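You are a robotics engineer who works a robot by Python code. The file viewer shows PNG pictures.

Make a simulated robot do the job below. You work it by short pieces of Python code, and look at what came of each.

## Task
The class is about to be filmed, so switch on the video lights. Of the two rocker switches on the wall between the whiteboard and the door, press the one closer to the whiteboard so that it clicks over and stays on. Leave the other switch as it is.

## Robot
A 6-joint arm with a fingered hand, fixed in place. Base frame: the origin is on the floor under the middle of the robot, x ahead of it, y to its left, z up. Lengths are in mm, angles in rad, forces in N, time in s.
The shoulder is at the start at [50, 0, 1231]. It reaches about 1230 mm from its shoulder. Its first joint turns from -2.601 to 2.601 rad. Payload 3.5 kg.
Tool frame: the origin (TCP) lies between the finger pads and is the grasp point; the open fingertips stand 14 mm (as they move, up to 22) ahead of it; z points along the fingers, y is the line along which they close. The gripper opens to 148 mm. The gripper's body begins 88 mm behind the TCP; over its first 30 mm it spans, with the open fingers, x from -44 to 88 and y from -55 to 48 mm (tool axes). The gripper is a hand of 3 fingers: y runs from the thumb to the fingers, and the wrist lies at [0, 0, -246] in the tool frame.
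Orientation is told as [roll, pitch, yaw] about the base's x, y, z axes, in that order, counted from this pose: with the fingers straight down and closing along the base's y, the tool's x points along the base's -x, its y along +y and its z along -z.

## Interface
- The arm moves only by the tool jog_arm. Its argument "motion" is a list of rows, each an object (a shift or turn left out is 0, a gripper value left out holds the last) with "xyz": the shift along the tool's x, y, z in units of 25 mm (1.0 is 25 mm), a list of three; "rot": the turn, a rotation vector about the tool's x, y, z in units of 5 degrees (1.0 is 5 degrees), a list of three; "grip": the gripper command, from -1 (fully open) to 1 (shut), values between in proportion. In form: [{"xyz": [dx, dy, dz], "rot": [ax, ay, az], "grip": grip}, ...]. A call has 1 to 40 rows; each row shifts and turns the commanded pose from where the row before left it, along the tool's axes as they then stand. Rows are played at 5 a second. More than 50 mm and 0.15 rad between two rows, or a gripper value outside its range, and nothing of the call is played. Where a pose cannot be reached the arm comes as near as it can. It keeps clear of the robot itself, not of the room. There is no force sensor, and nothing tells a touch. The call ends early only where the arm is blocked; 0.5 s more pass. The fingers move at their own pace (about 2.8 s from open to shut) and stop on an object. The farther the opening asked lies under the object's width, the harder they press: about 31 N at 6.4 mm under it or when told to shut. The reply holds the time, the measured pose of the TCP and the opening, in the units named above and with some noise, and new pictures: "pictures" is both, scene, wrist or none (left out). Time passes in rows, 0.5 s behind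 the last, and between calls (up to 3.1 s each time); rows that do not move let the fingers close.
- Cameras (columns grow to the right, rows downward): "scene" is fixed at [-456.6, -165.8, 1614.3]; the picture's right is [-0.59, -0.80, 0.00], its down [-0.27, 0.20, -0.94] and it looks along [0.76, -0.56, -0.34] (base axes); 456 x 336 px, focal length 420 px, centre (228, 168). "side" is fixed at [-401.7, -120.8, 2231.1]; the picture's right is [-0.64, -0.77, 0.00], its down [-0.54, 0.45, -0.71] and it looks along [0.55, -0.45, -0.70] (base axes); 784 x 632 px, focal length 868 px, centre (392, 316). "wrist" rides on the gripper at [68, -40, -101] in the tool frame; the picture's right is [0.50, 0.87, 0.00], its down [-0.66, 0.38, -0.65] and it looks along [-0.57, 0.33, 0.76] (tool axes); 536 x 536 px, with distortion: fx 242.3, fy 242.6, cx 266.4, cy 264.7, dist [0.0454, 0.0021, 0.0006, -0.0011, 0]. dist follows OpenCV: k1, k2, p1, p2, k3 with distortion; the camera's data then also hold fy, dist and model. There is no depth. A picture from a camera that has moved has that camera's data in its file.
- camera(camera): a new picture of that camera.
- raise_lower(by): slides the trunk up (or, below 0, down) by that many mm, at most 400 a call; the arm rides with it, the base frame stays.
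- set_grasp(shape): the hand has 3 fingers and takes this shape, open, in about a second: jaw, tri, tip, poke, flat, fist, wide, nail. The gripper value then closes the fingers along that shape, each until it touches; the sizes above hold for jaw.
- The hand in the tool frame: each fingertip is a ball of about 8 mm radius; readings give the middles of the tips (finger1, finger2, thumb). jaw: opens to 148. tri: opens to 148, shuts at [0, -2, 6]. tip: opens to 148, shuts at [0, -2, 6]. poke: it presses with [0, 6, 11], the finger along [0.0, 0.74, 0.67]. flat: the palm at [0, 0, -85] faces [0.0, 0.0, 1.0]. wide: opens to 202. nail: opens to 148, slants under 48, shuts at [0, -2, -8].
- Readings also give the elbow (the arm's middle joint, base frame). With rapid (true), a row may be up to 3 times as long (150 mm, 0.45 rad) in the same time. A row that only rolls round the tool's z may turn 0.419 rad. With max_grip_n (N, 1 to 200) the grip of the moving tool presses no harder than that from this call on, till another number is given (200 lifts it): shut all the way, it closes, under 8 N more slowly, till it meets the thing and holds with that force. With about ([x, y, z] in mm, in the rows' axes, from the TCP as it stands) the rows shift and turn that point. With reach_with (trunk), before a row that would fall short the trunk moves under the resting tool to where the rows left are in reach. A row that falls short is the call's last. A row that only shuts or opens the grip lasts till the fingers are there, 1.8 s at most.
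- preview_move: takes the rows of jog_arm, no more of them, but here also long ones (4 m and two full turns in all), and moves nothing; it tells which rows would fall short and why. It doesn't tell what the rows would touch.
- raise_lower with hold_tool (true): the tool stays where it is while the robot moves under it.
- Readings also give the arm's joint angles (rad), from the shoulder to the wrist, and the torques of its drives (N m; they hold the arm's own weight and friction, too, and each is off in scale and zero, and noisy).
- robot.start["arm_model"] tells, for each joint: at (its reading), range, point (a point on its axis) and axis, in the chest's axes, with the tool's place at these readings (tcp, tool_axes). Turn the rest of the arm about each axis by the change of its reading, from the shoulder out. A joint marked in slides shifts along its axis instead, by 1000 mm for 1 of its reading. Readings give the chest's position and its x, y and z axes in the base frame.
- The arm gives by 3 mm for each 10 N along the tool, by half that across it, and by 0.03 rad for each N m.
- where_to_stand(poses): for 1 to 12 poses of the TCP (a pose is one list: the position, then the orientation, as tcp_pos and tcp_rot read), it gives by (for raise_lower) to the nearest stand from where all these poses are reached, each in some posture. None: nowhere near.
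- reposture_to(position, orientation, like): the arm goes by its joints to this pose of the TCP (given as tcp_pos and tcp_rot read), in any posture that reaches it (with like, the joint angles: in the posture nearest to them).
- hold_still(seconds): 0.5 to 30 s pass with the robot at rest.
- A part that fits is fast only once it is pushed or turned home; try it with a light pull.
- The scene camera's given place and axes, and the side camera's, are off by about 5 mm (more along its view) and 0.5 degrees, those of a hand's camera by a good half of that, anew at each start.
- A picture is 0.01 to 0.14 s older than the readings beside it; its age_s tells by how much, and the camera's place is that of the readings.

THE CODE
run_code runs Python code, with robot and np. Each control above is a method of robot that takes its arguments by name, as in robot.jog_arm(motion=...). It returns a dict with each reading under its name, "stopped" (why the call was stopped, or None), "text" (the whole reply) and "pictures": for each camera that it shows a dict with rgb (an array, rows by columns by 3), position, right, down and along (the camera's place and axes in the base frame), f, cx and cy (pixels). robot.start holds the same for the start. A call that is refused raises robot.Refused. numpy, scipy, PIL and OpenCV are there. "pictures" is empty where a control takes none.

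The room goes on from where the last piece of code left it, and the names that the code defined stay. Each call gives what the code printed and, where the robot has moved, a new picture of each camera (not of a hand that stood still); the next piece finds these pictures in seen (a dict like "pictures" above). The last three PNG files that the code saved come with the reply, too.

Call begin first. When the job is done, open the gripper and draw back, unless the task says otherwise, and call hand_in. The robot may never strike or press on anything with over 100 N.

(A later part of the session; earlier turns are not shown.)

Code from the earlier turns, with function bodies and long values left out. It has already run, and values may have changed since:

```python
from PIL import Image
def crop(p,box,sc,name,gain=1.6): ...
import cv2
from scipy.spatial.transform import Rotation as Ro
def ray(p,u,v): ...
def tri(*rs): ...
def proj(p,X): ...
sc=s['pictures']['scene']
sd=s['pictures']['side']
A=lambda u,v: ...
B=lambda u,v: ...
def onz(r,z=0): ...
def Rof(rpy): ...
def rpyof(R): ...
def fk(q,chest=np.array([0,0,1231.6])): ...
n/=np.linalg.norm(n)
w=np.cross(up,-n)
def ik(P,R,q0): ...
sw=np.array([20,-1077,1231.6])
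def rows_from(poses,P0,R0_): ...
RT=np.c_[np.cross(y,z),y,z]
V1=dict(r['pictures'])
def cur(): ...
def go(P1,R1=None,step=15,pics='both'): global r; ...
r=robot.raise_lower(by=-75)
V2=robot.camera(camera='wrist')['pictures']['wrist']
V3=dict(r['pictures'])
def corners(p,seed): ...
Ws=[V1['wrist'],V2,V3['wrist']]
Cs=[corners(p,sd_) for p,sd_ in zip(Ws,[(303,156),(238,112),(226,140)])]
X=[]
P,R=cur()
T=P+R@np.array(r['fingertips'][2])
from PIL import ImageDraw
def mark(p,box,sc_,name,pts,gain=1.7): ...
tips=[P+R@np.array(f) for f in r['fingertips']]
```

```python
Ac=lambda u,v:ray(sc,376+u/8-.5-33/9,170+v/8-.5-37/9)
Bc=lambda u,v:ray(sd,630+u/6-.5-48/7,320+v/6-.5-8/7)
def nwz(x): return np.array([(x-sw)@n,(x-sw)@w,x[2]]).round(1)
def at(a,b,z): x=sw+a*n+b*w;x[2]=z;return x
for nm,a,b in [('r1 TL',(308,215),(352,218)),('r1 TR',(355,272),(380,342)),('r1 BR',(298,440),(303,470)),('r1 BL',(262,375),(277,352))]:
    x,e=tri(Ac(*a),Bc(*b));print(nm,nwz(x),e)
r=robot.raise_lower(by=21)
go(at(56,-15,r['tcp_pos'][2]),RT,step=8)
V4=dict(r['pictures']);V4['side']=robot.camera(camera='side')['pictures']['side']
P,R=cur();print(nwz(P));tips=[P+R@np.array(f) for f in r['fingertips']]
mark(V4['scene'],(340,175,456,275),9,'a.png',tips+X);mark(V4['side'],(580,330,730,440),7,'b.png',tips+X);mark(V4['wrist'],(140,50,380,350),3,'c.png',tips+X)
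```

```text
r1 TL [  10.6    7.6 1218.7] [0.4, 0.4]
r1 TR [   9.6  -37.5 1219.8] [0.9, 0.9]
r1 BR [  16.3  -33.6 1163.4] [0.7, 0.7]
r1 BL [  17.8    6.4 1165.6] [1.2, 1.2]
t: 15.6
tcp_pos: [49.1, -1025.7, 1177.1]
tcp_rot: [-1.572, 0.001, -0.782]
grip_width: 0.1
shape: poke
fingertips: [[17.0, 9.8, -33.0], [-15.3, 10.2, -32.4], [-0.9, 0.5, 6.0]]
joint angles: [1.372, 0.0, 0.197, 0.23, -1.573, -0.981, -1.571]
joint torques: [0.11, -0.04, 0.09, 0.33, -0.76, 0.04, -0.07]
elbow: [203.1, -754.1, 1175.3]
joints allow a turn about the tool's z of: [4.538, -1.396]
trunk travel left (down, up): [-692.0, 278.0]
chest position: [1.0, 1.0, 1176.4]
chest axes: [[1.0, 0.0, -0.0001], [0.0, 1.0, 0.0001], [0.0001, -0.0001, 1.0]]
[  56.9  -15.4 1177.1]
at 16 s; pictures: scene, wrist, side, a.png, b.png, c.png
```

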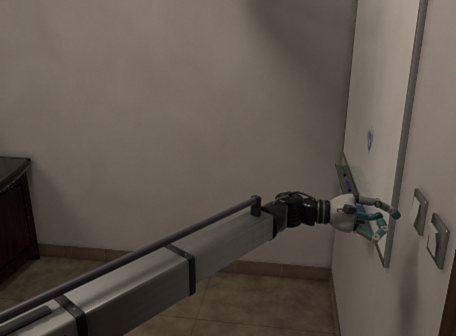

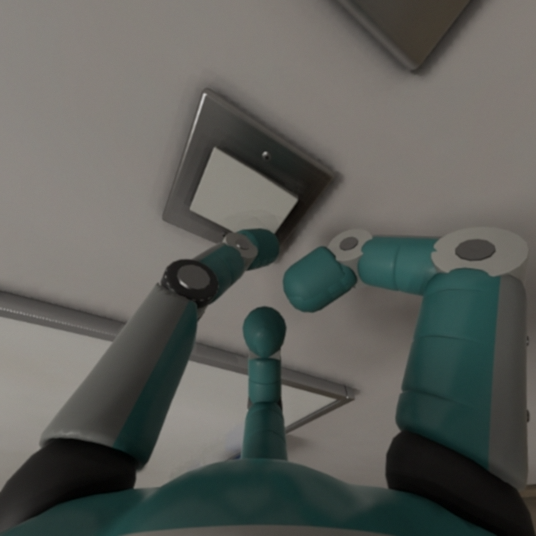

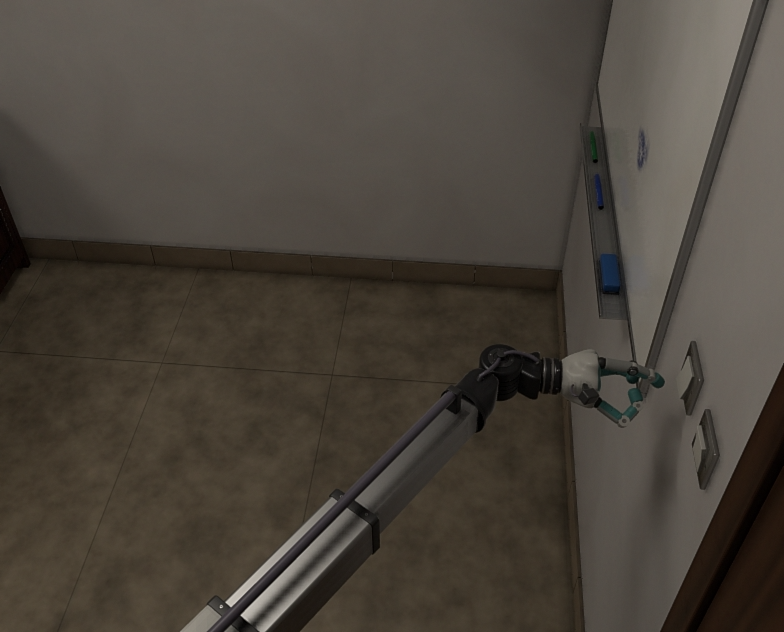

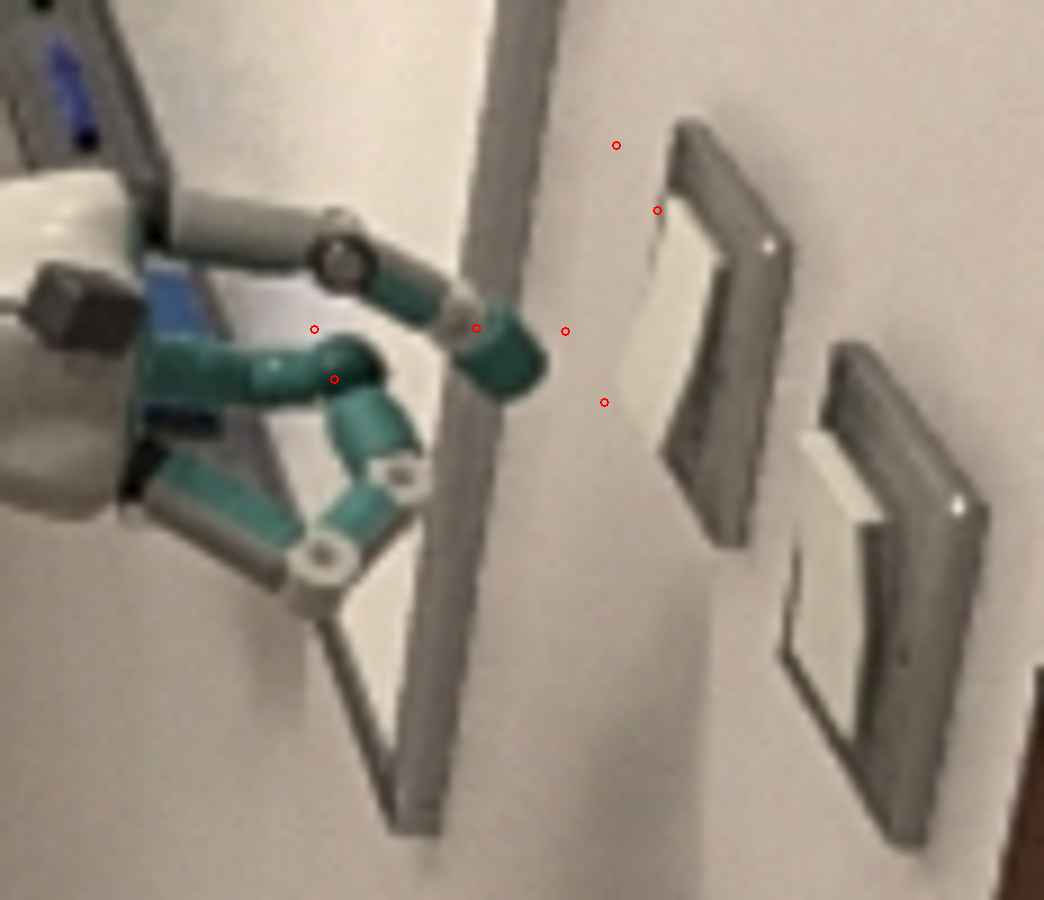

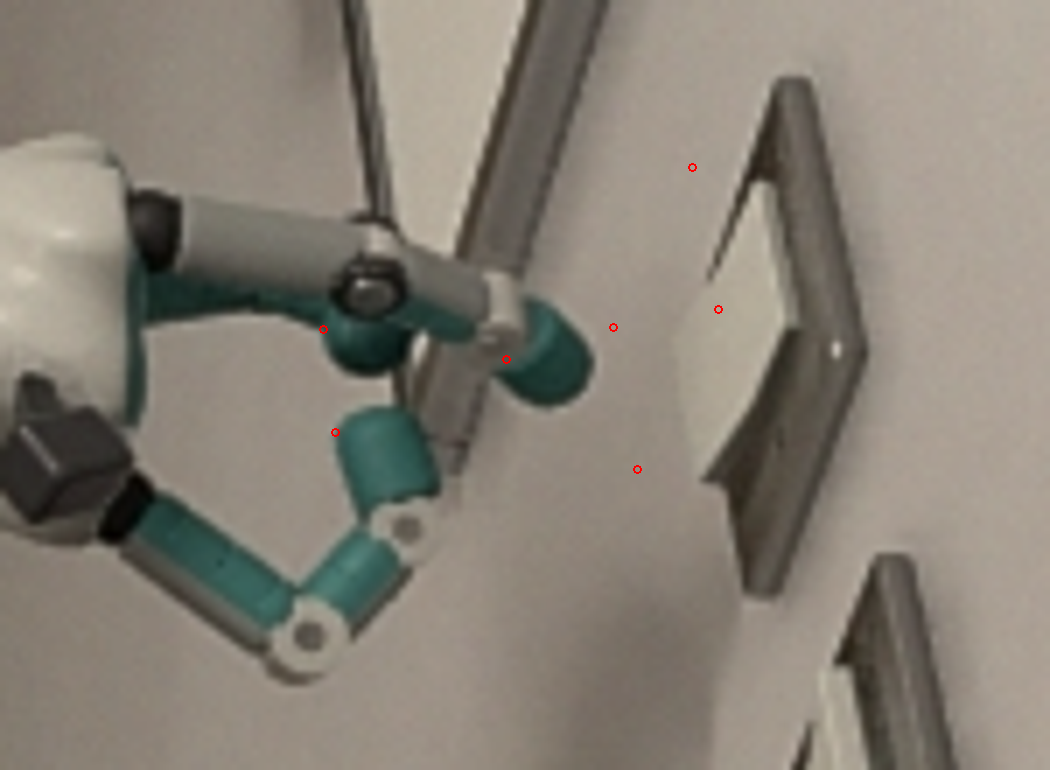

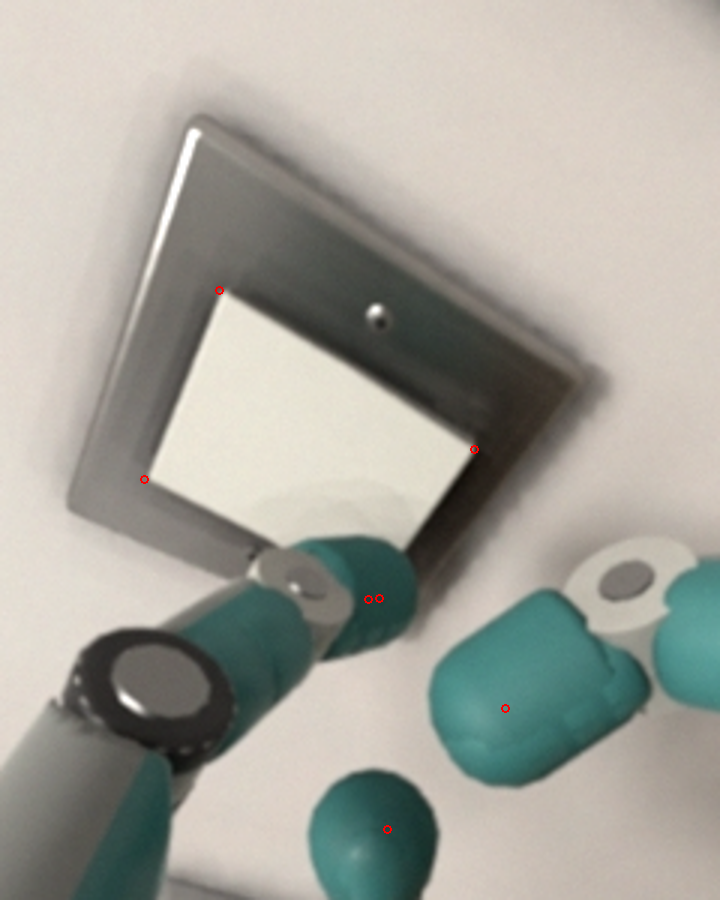

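```python
def push(d,dy=0,pics='both'):
    global r
    N=int(max(1,np.ceil(abs(d)/2)))
    r=robot.jog_arm(motion=[{'xyz':[0,dy/25/N,d/25/N]}]*N,pictures=pics)
    print(nwz(np.array(r['tcp_pos'])),r['tcp_rot'],r['fingertips'][2],r['joint torques'],r['stopped'])
def look():
    V={k:robot.camera(camera=k)['pictures'][k] for k in ('scene','side','wrist')}
    crop(V['scene'],(370,175,456,275),9,'a.png');crop(V['side'],(620,330,730,440),8,'b.png');crop(V['wrist'],(140,90,380,330),4,'c.png',1.4)
    return V
push(16,1)
push(3);push(3)
V=look()
```

```text
[  40.1  -16.  1176.6] [-1.569, 0.003, -0.782] [-0.9, 0.5, 6.0] [-0.31, -0.03, 0.26, 0.32, -0.89, -0.1, -0.02] None
[  38.1  -17.3 1176.1] [-1.569, 0.001, -0.782] [-0.9, 0.5, 6.0] [0.12, -0.05, -0.24, -0.18, -0.86, 0.1, -0.02] None
[  35.9  -16.1 1175.9] [-1.569, 0.001, -0.782] [-0.9, 0.5, 6.0] [0.29, -0.02, 0.0, -0.1, -0.9, 0.06, -0.01] None
at 19 s; pictures: scene, wrist, side, a.png, b.png, c.png
```

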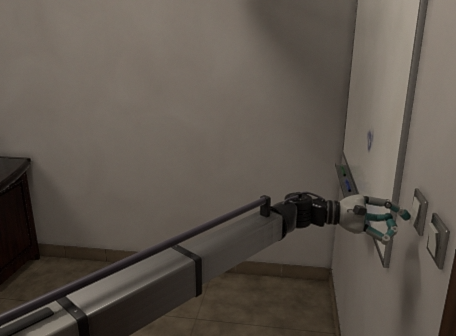

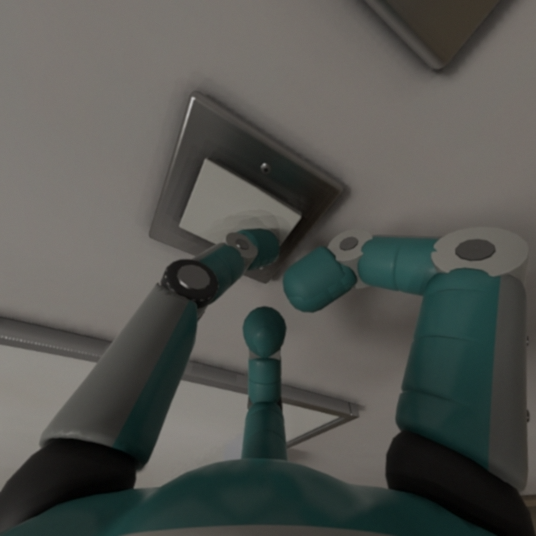

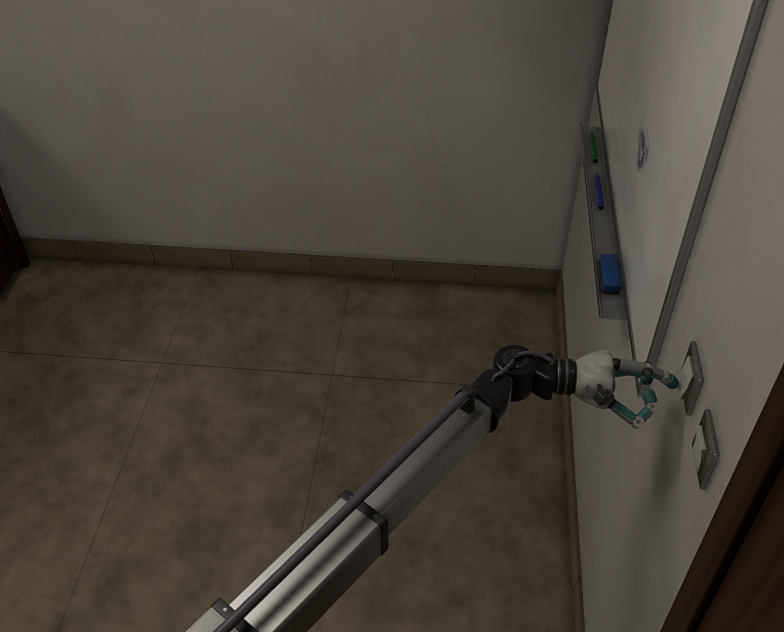

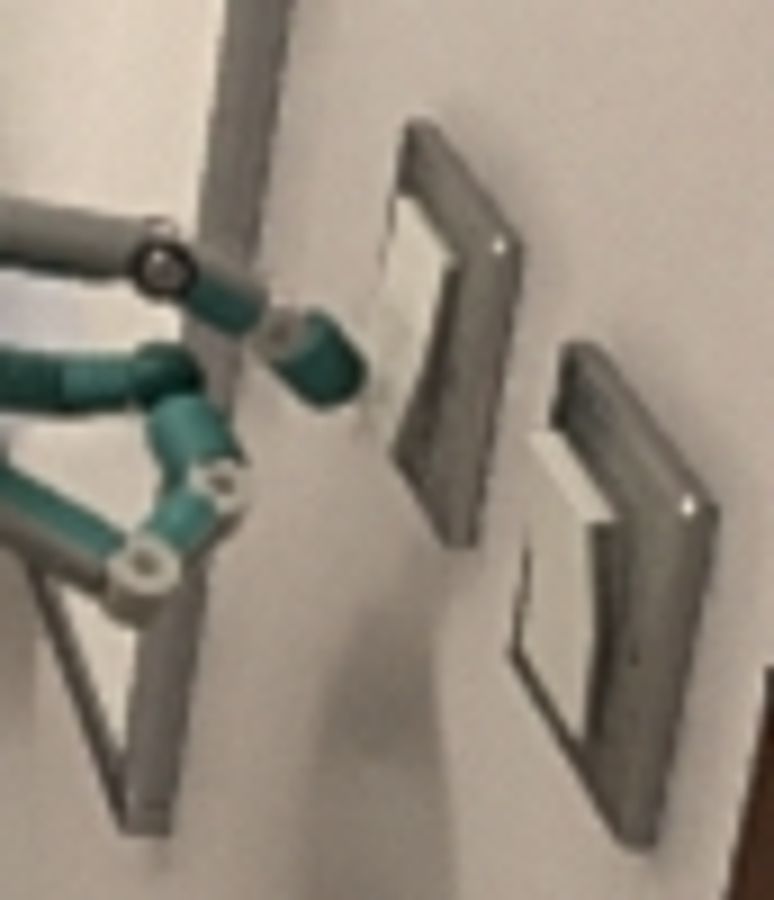

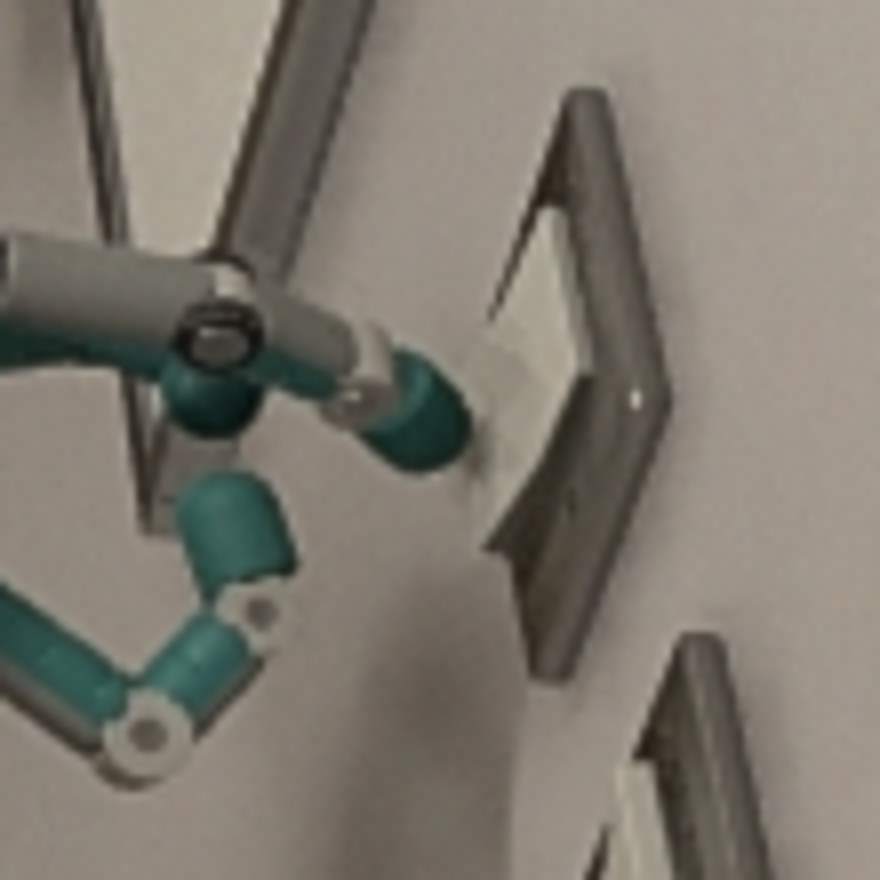

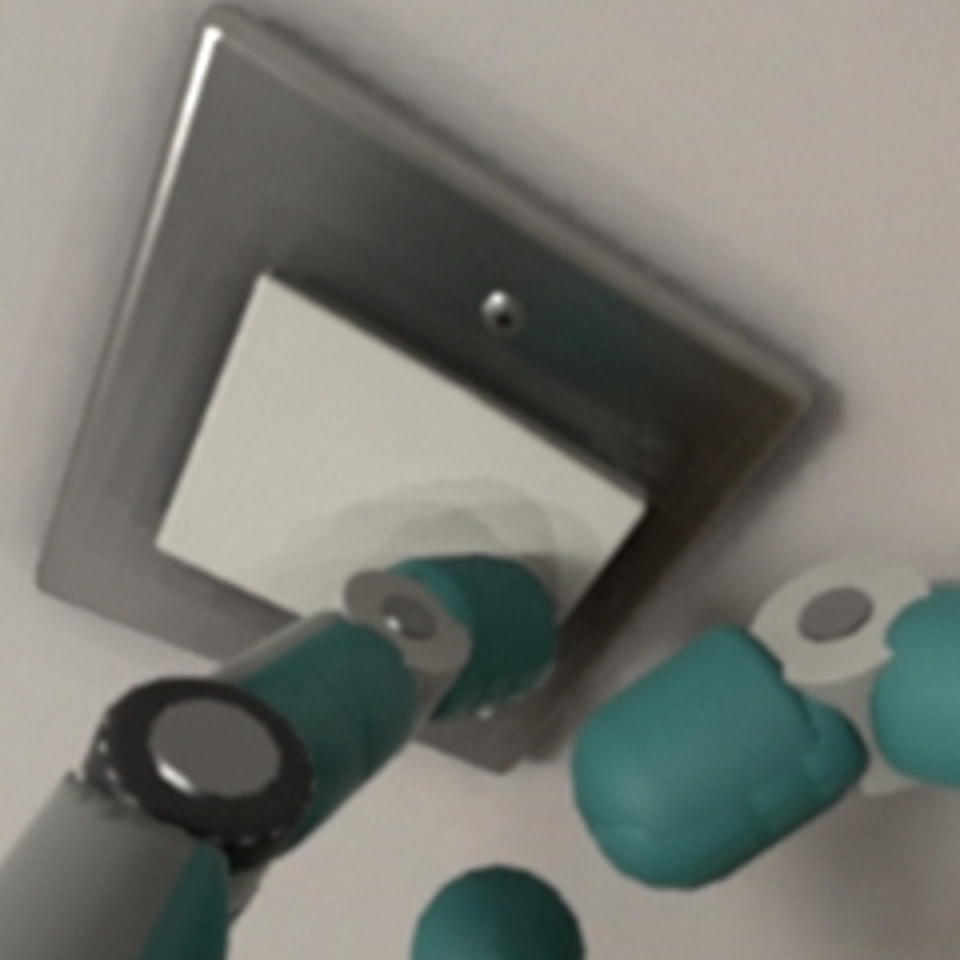

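```python
for i in range(4):
    push(2)
    if abs(r['joint torques'][0])>6: break
V=look()
```

```text
[  32.1  -17.4 1176.8] [-1.569, 0.001, -0.782] [-0.9, 0.5, 6.0] [0.03, -0.04, -0.17, -0.16, -0.87, 0.08, -0.02] None
[  31.3  -17.  1176.7] [-1.569, 0.001, -0.782] [-0.9, 0.5, 6.0] [0.53, -0.05, 0.83, 0.55, -0.83, 0.14, -0.02] None
[  26.9  -16.9 1176.9] [-1.569, 0.001, -0.782] [-0.9, 0.5, 6.0] [0.11, -0.02, 0.14, 0.22, -0.86, 0.06, -0.02] None
[  27.3  -15.9 1177.2] [-1.569, 0.001, -0.782] [-0.9, 0.5, 6.0] [1.22, -0.03, 1.36, 1.09, -0.76, 0.18, -0.03] None
at 21 s; pictures: scene, wrist, side, a.png, b.png, c.png
```

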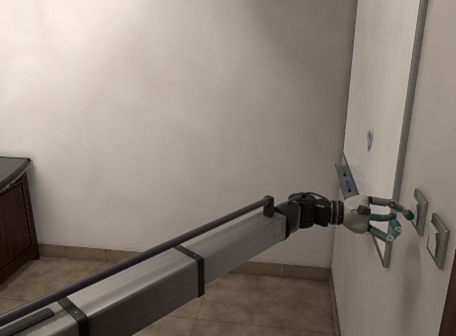

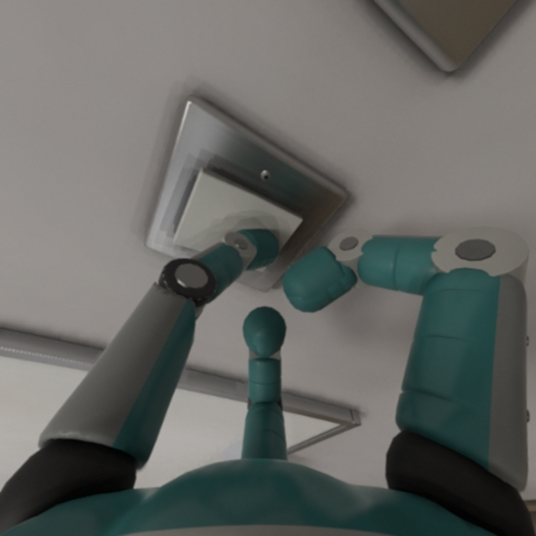

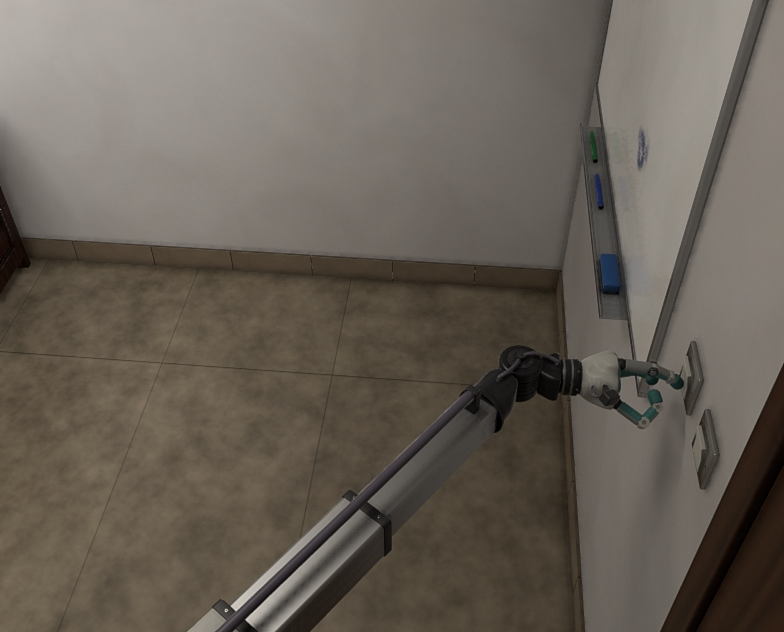

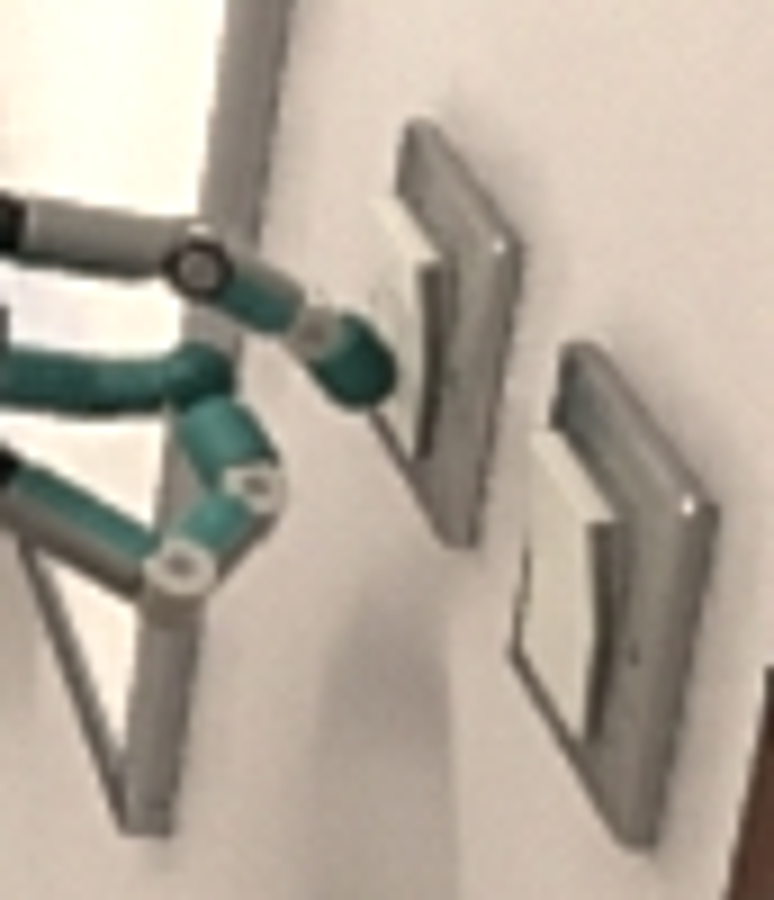

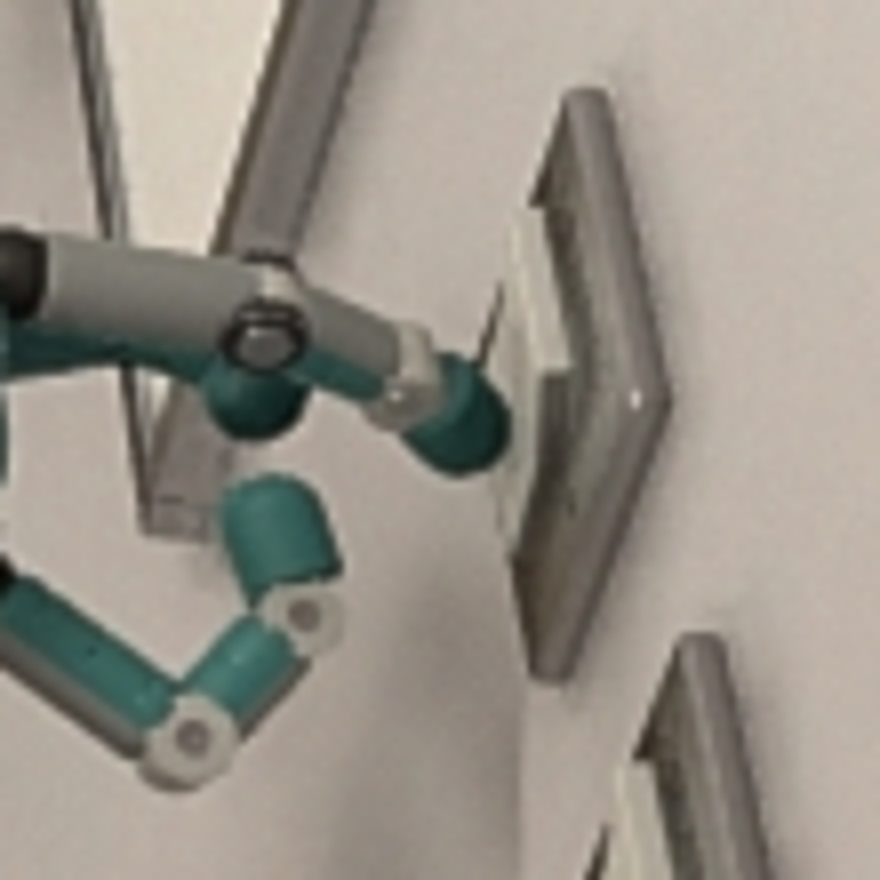

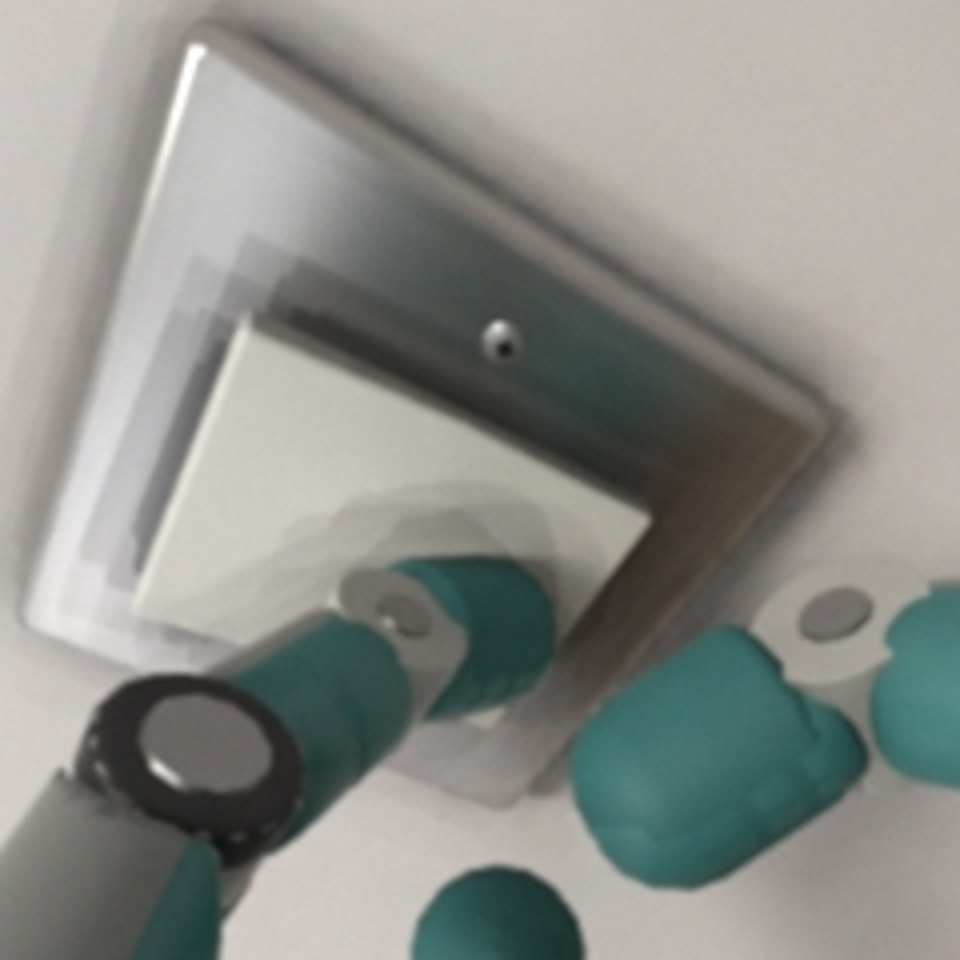

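```python
r=robot.jog_arm(motion=[{'xyz':[0,0,-.2]}]*3+[{'xyz':[0,0,-.8]}]*10);print(r['text'])
r=robot.set_grasp(shape='jaw')
r=robot.jog_arm(motion=[{'grip':-1}]*3)
r=robot.hold_still(seconds=5);print(r['text'])
V=look()
crop(V['scene'],(376,170,456,290),8,'a.png',1.3);crop(V['side'],(630,320,770,510),6,'b.png',1.3)
```

```text
t: 24.4
tcp_pos: [178.3, -892.1, 1176.5]
tcp_rot: [-1.57, 0.001, -0.782]
grip_width: 0.1
shape: poke
fingertips: [[17.0, 9.8, -33.0], [-15.3, 10.2, -32.4], [-0.9, 0.5, 6.0]]
joint angles: [1.173, 0.0, 0.154, 0.185, -1.569, -1.178, -1.573]
joint torques: [0.38, -0.03, 0.26, 0.34, -0.97, -0.01, -0.02]
elbow: [313.9, -625.0, 1177.2]
joints allow a turn about the tool's z of: [4.538, -1.396]
trunk travel left (down, up): [-692.0, 278.0]
chest position: [0.9, 1.0, 1176.4]
chest axes: [[1.0, 0.0, 0.0], [0.0, 1.0, 0.0001], [0.0, -0.0001, 1.0]]
t: 31.3
tcp_pos: [178.2, -892.2, 1176.5]
tcp_rot: [-1.569, 0.001, -0.782]
grip_width: 146.7
shape: jaw
fingertips: [[71.4, 41.1, 6.4], [-71.3, 40.7, 5.7], [0.3, -81.5, 6.5]]
joint angles: [1.175, 0.0, 0.154, 0.185, -1.569, -1.178, -1.573]
joint torques: [0.02, -0.06, 0.03, 0.16, -0.99, 0.0, -0.02]
elbow: [312.3, -624.0, 1176.3]
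trunk travel left (down, up): [-692.0, 278.0]
chest position: [0.9, 1.0, 1176.4]
chest axes: [[1.0, 0.0, 0.0], [0.0, 1.0, 0.0001], [0.0, -0.0001, 1.0]]
at 31 s; pictures: scene, wrist, side, c.png, a.png, b.png
```

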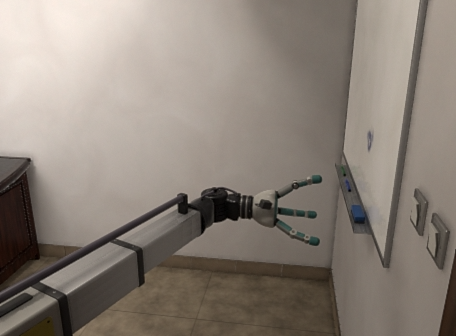

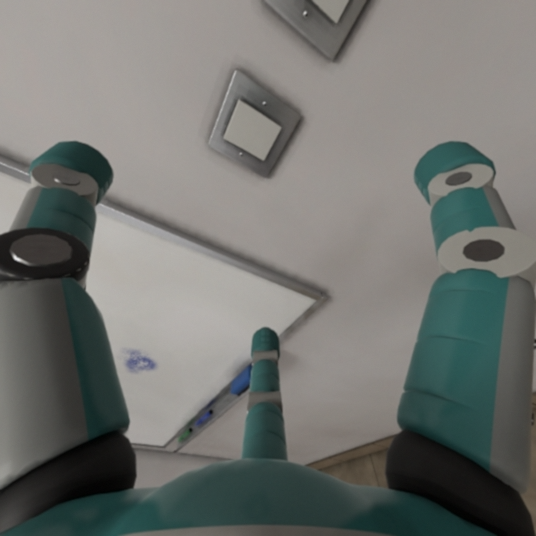

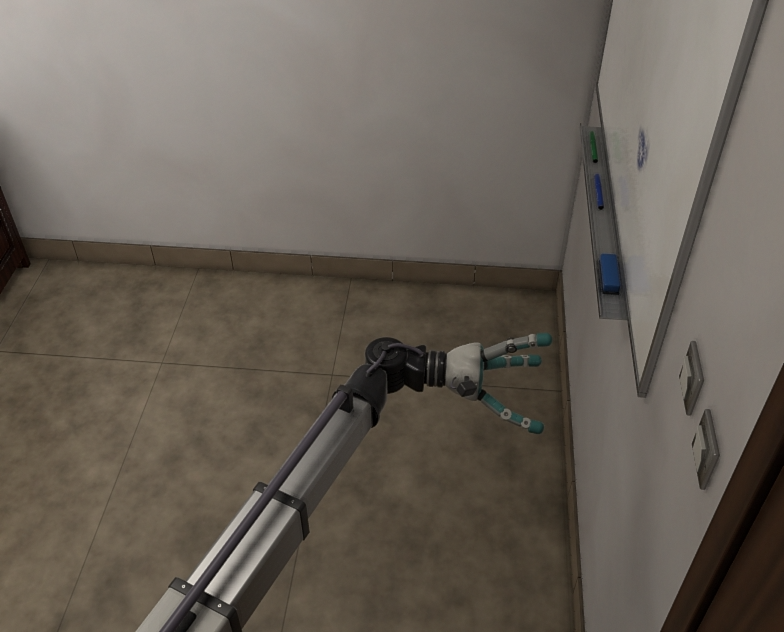

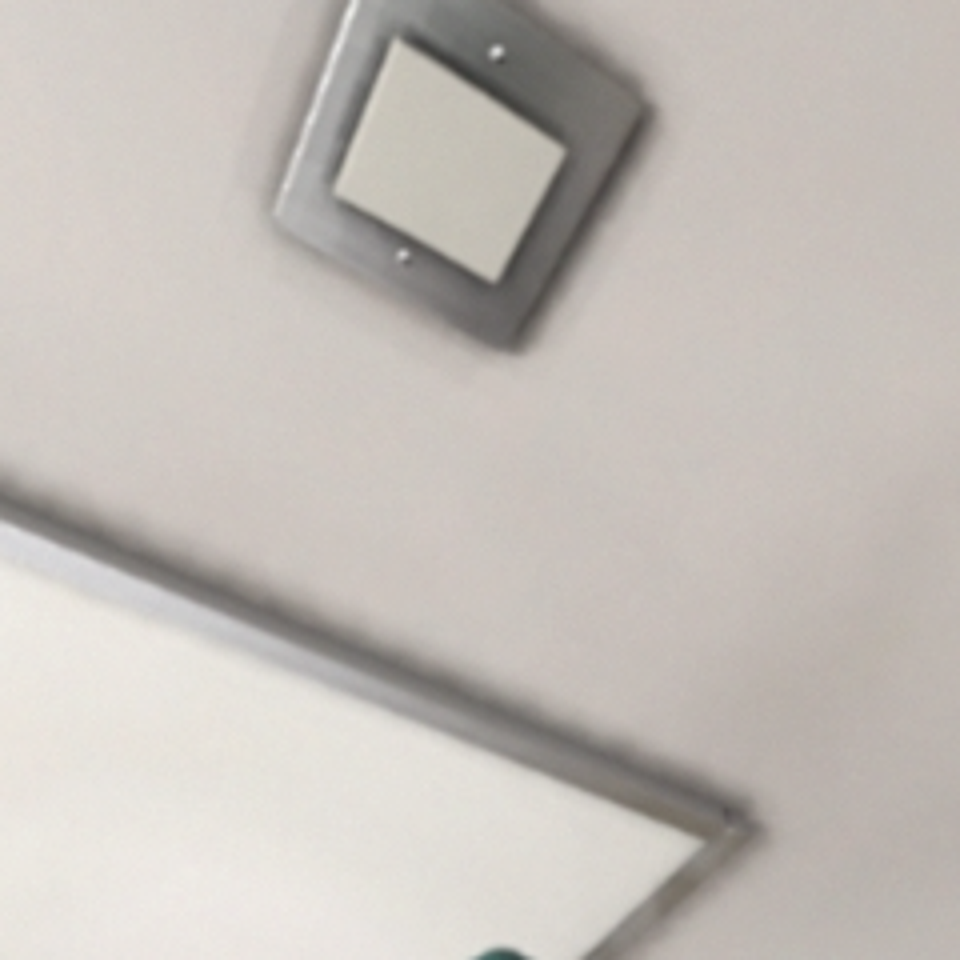

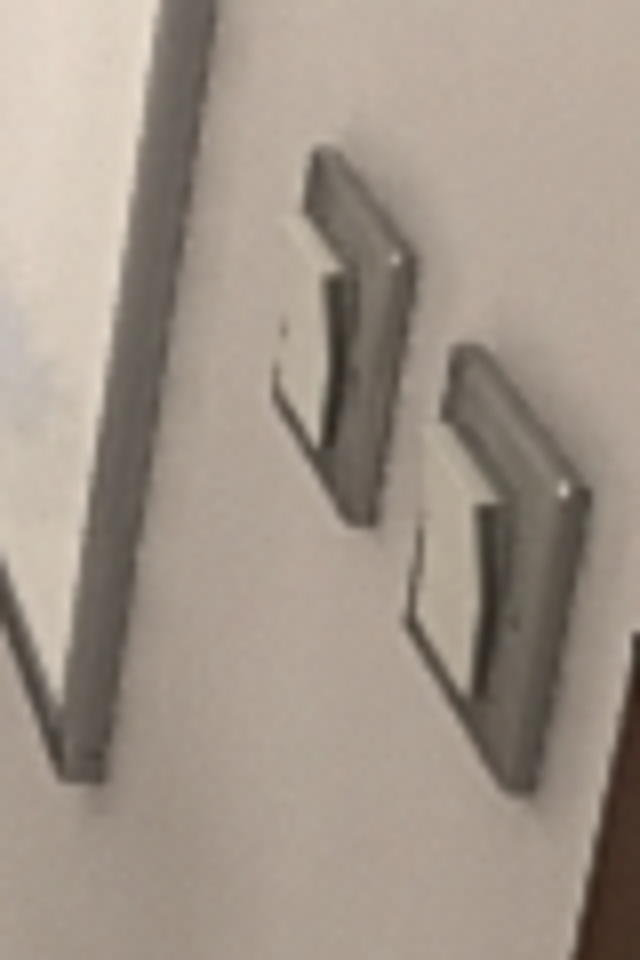

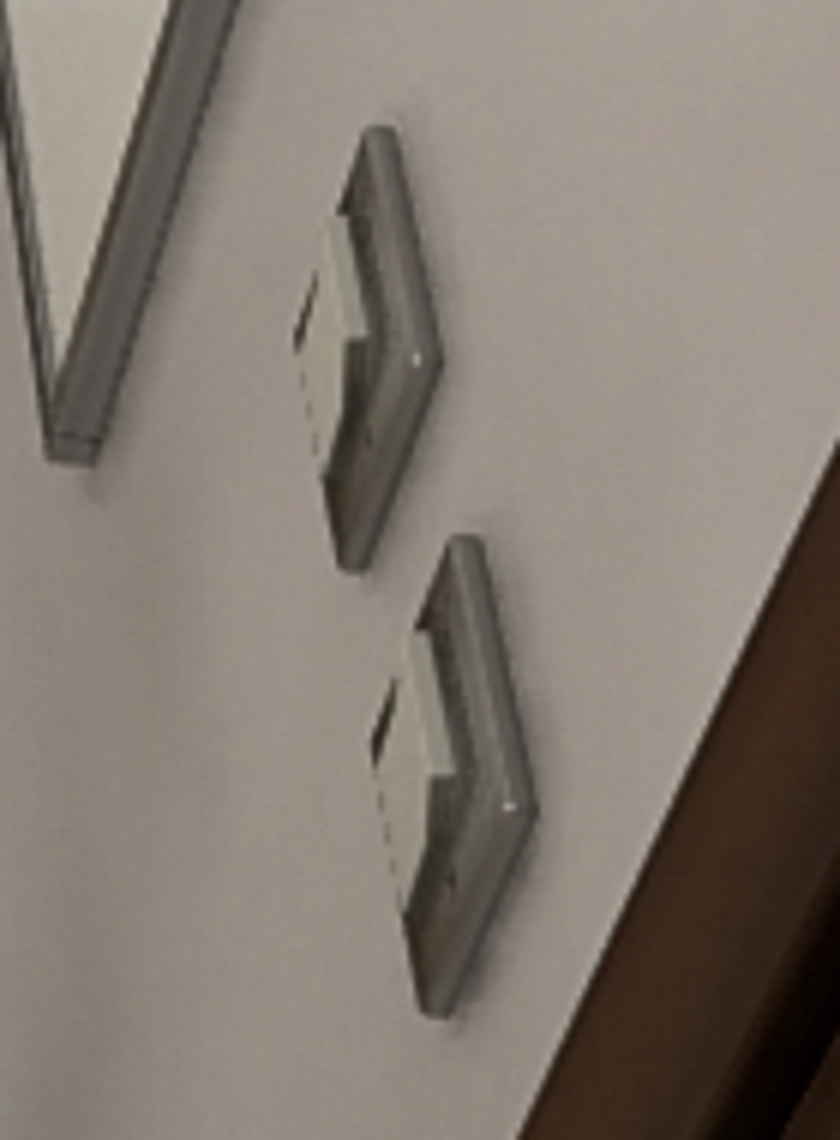

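Request:
hand_in()

```text
Handed in.
```

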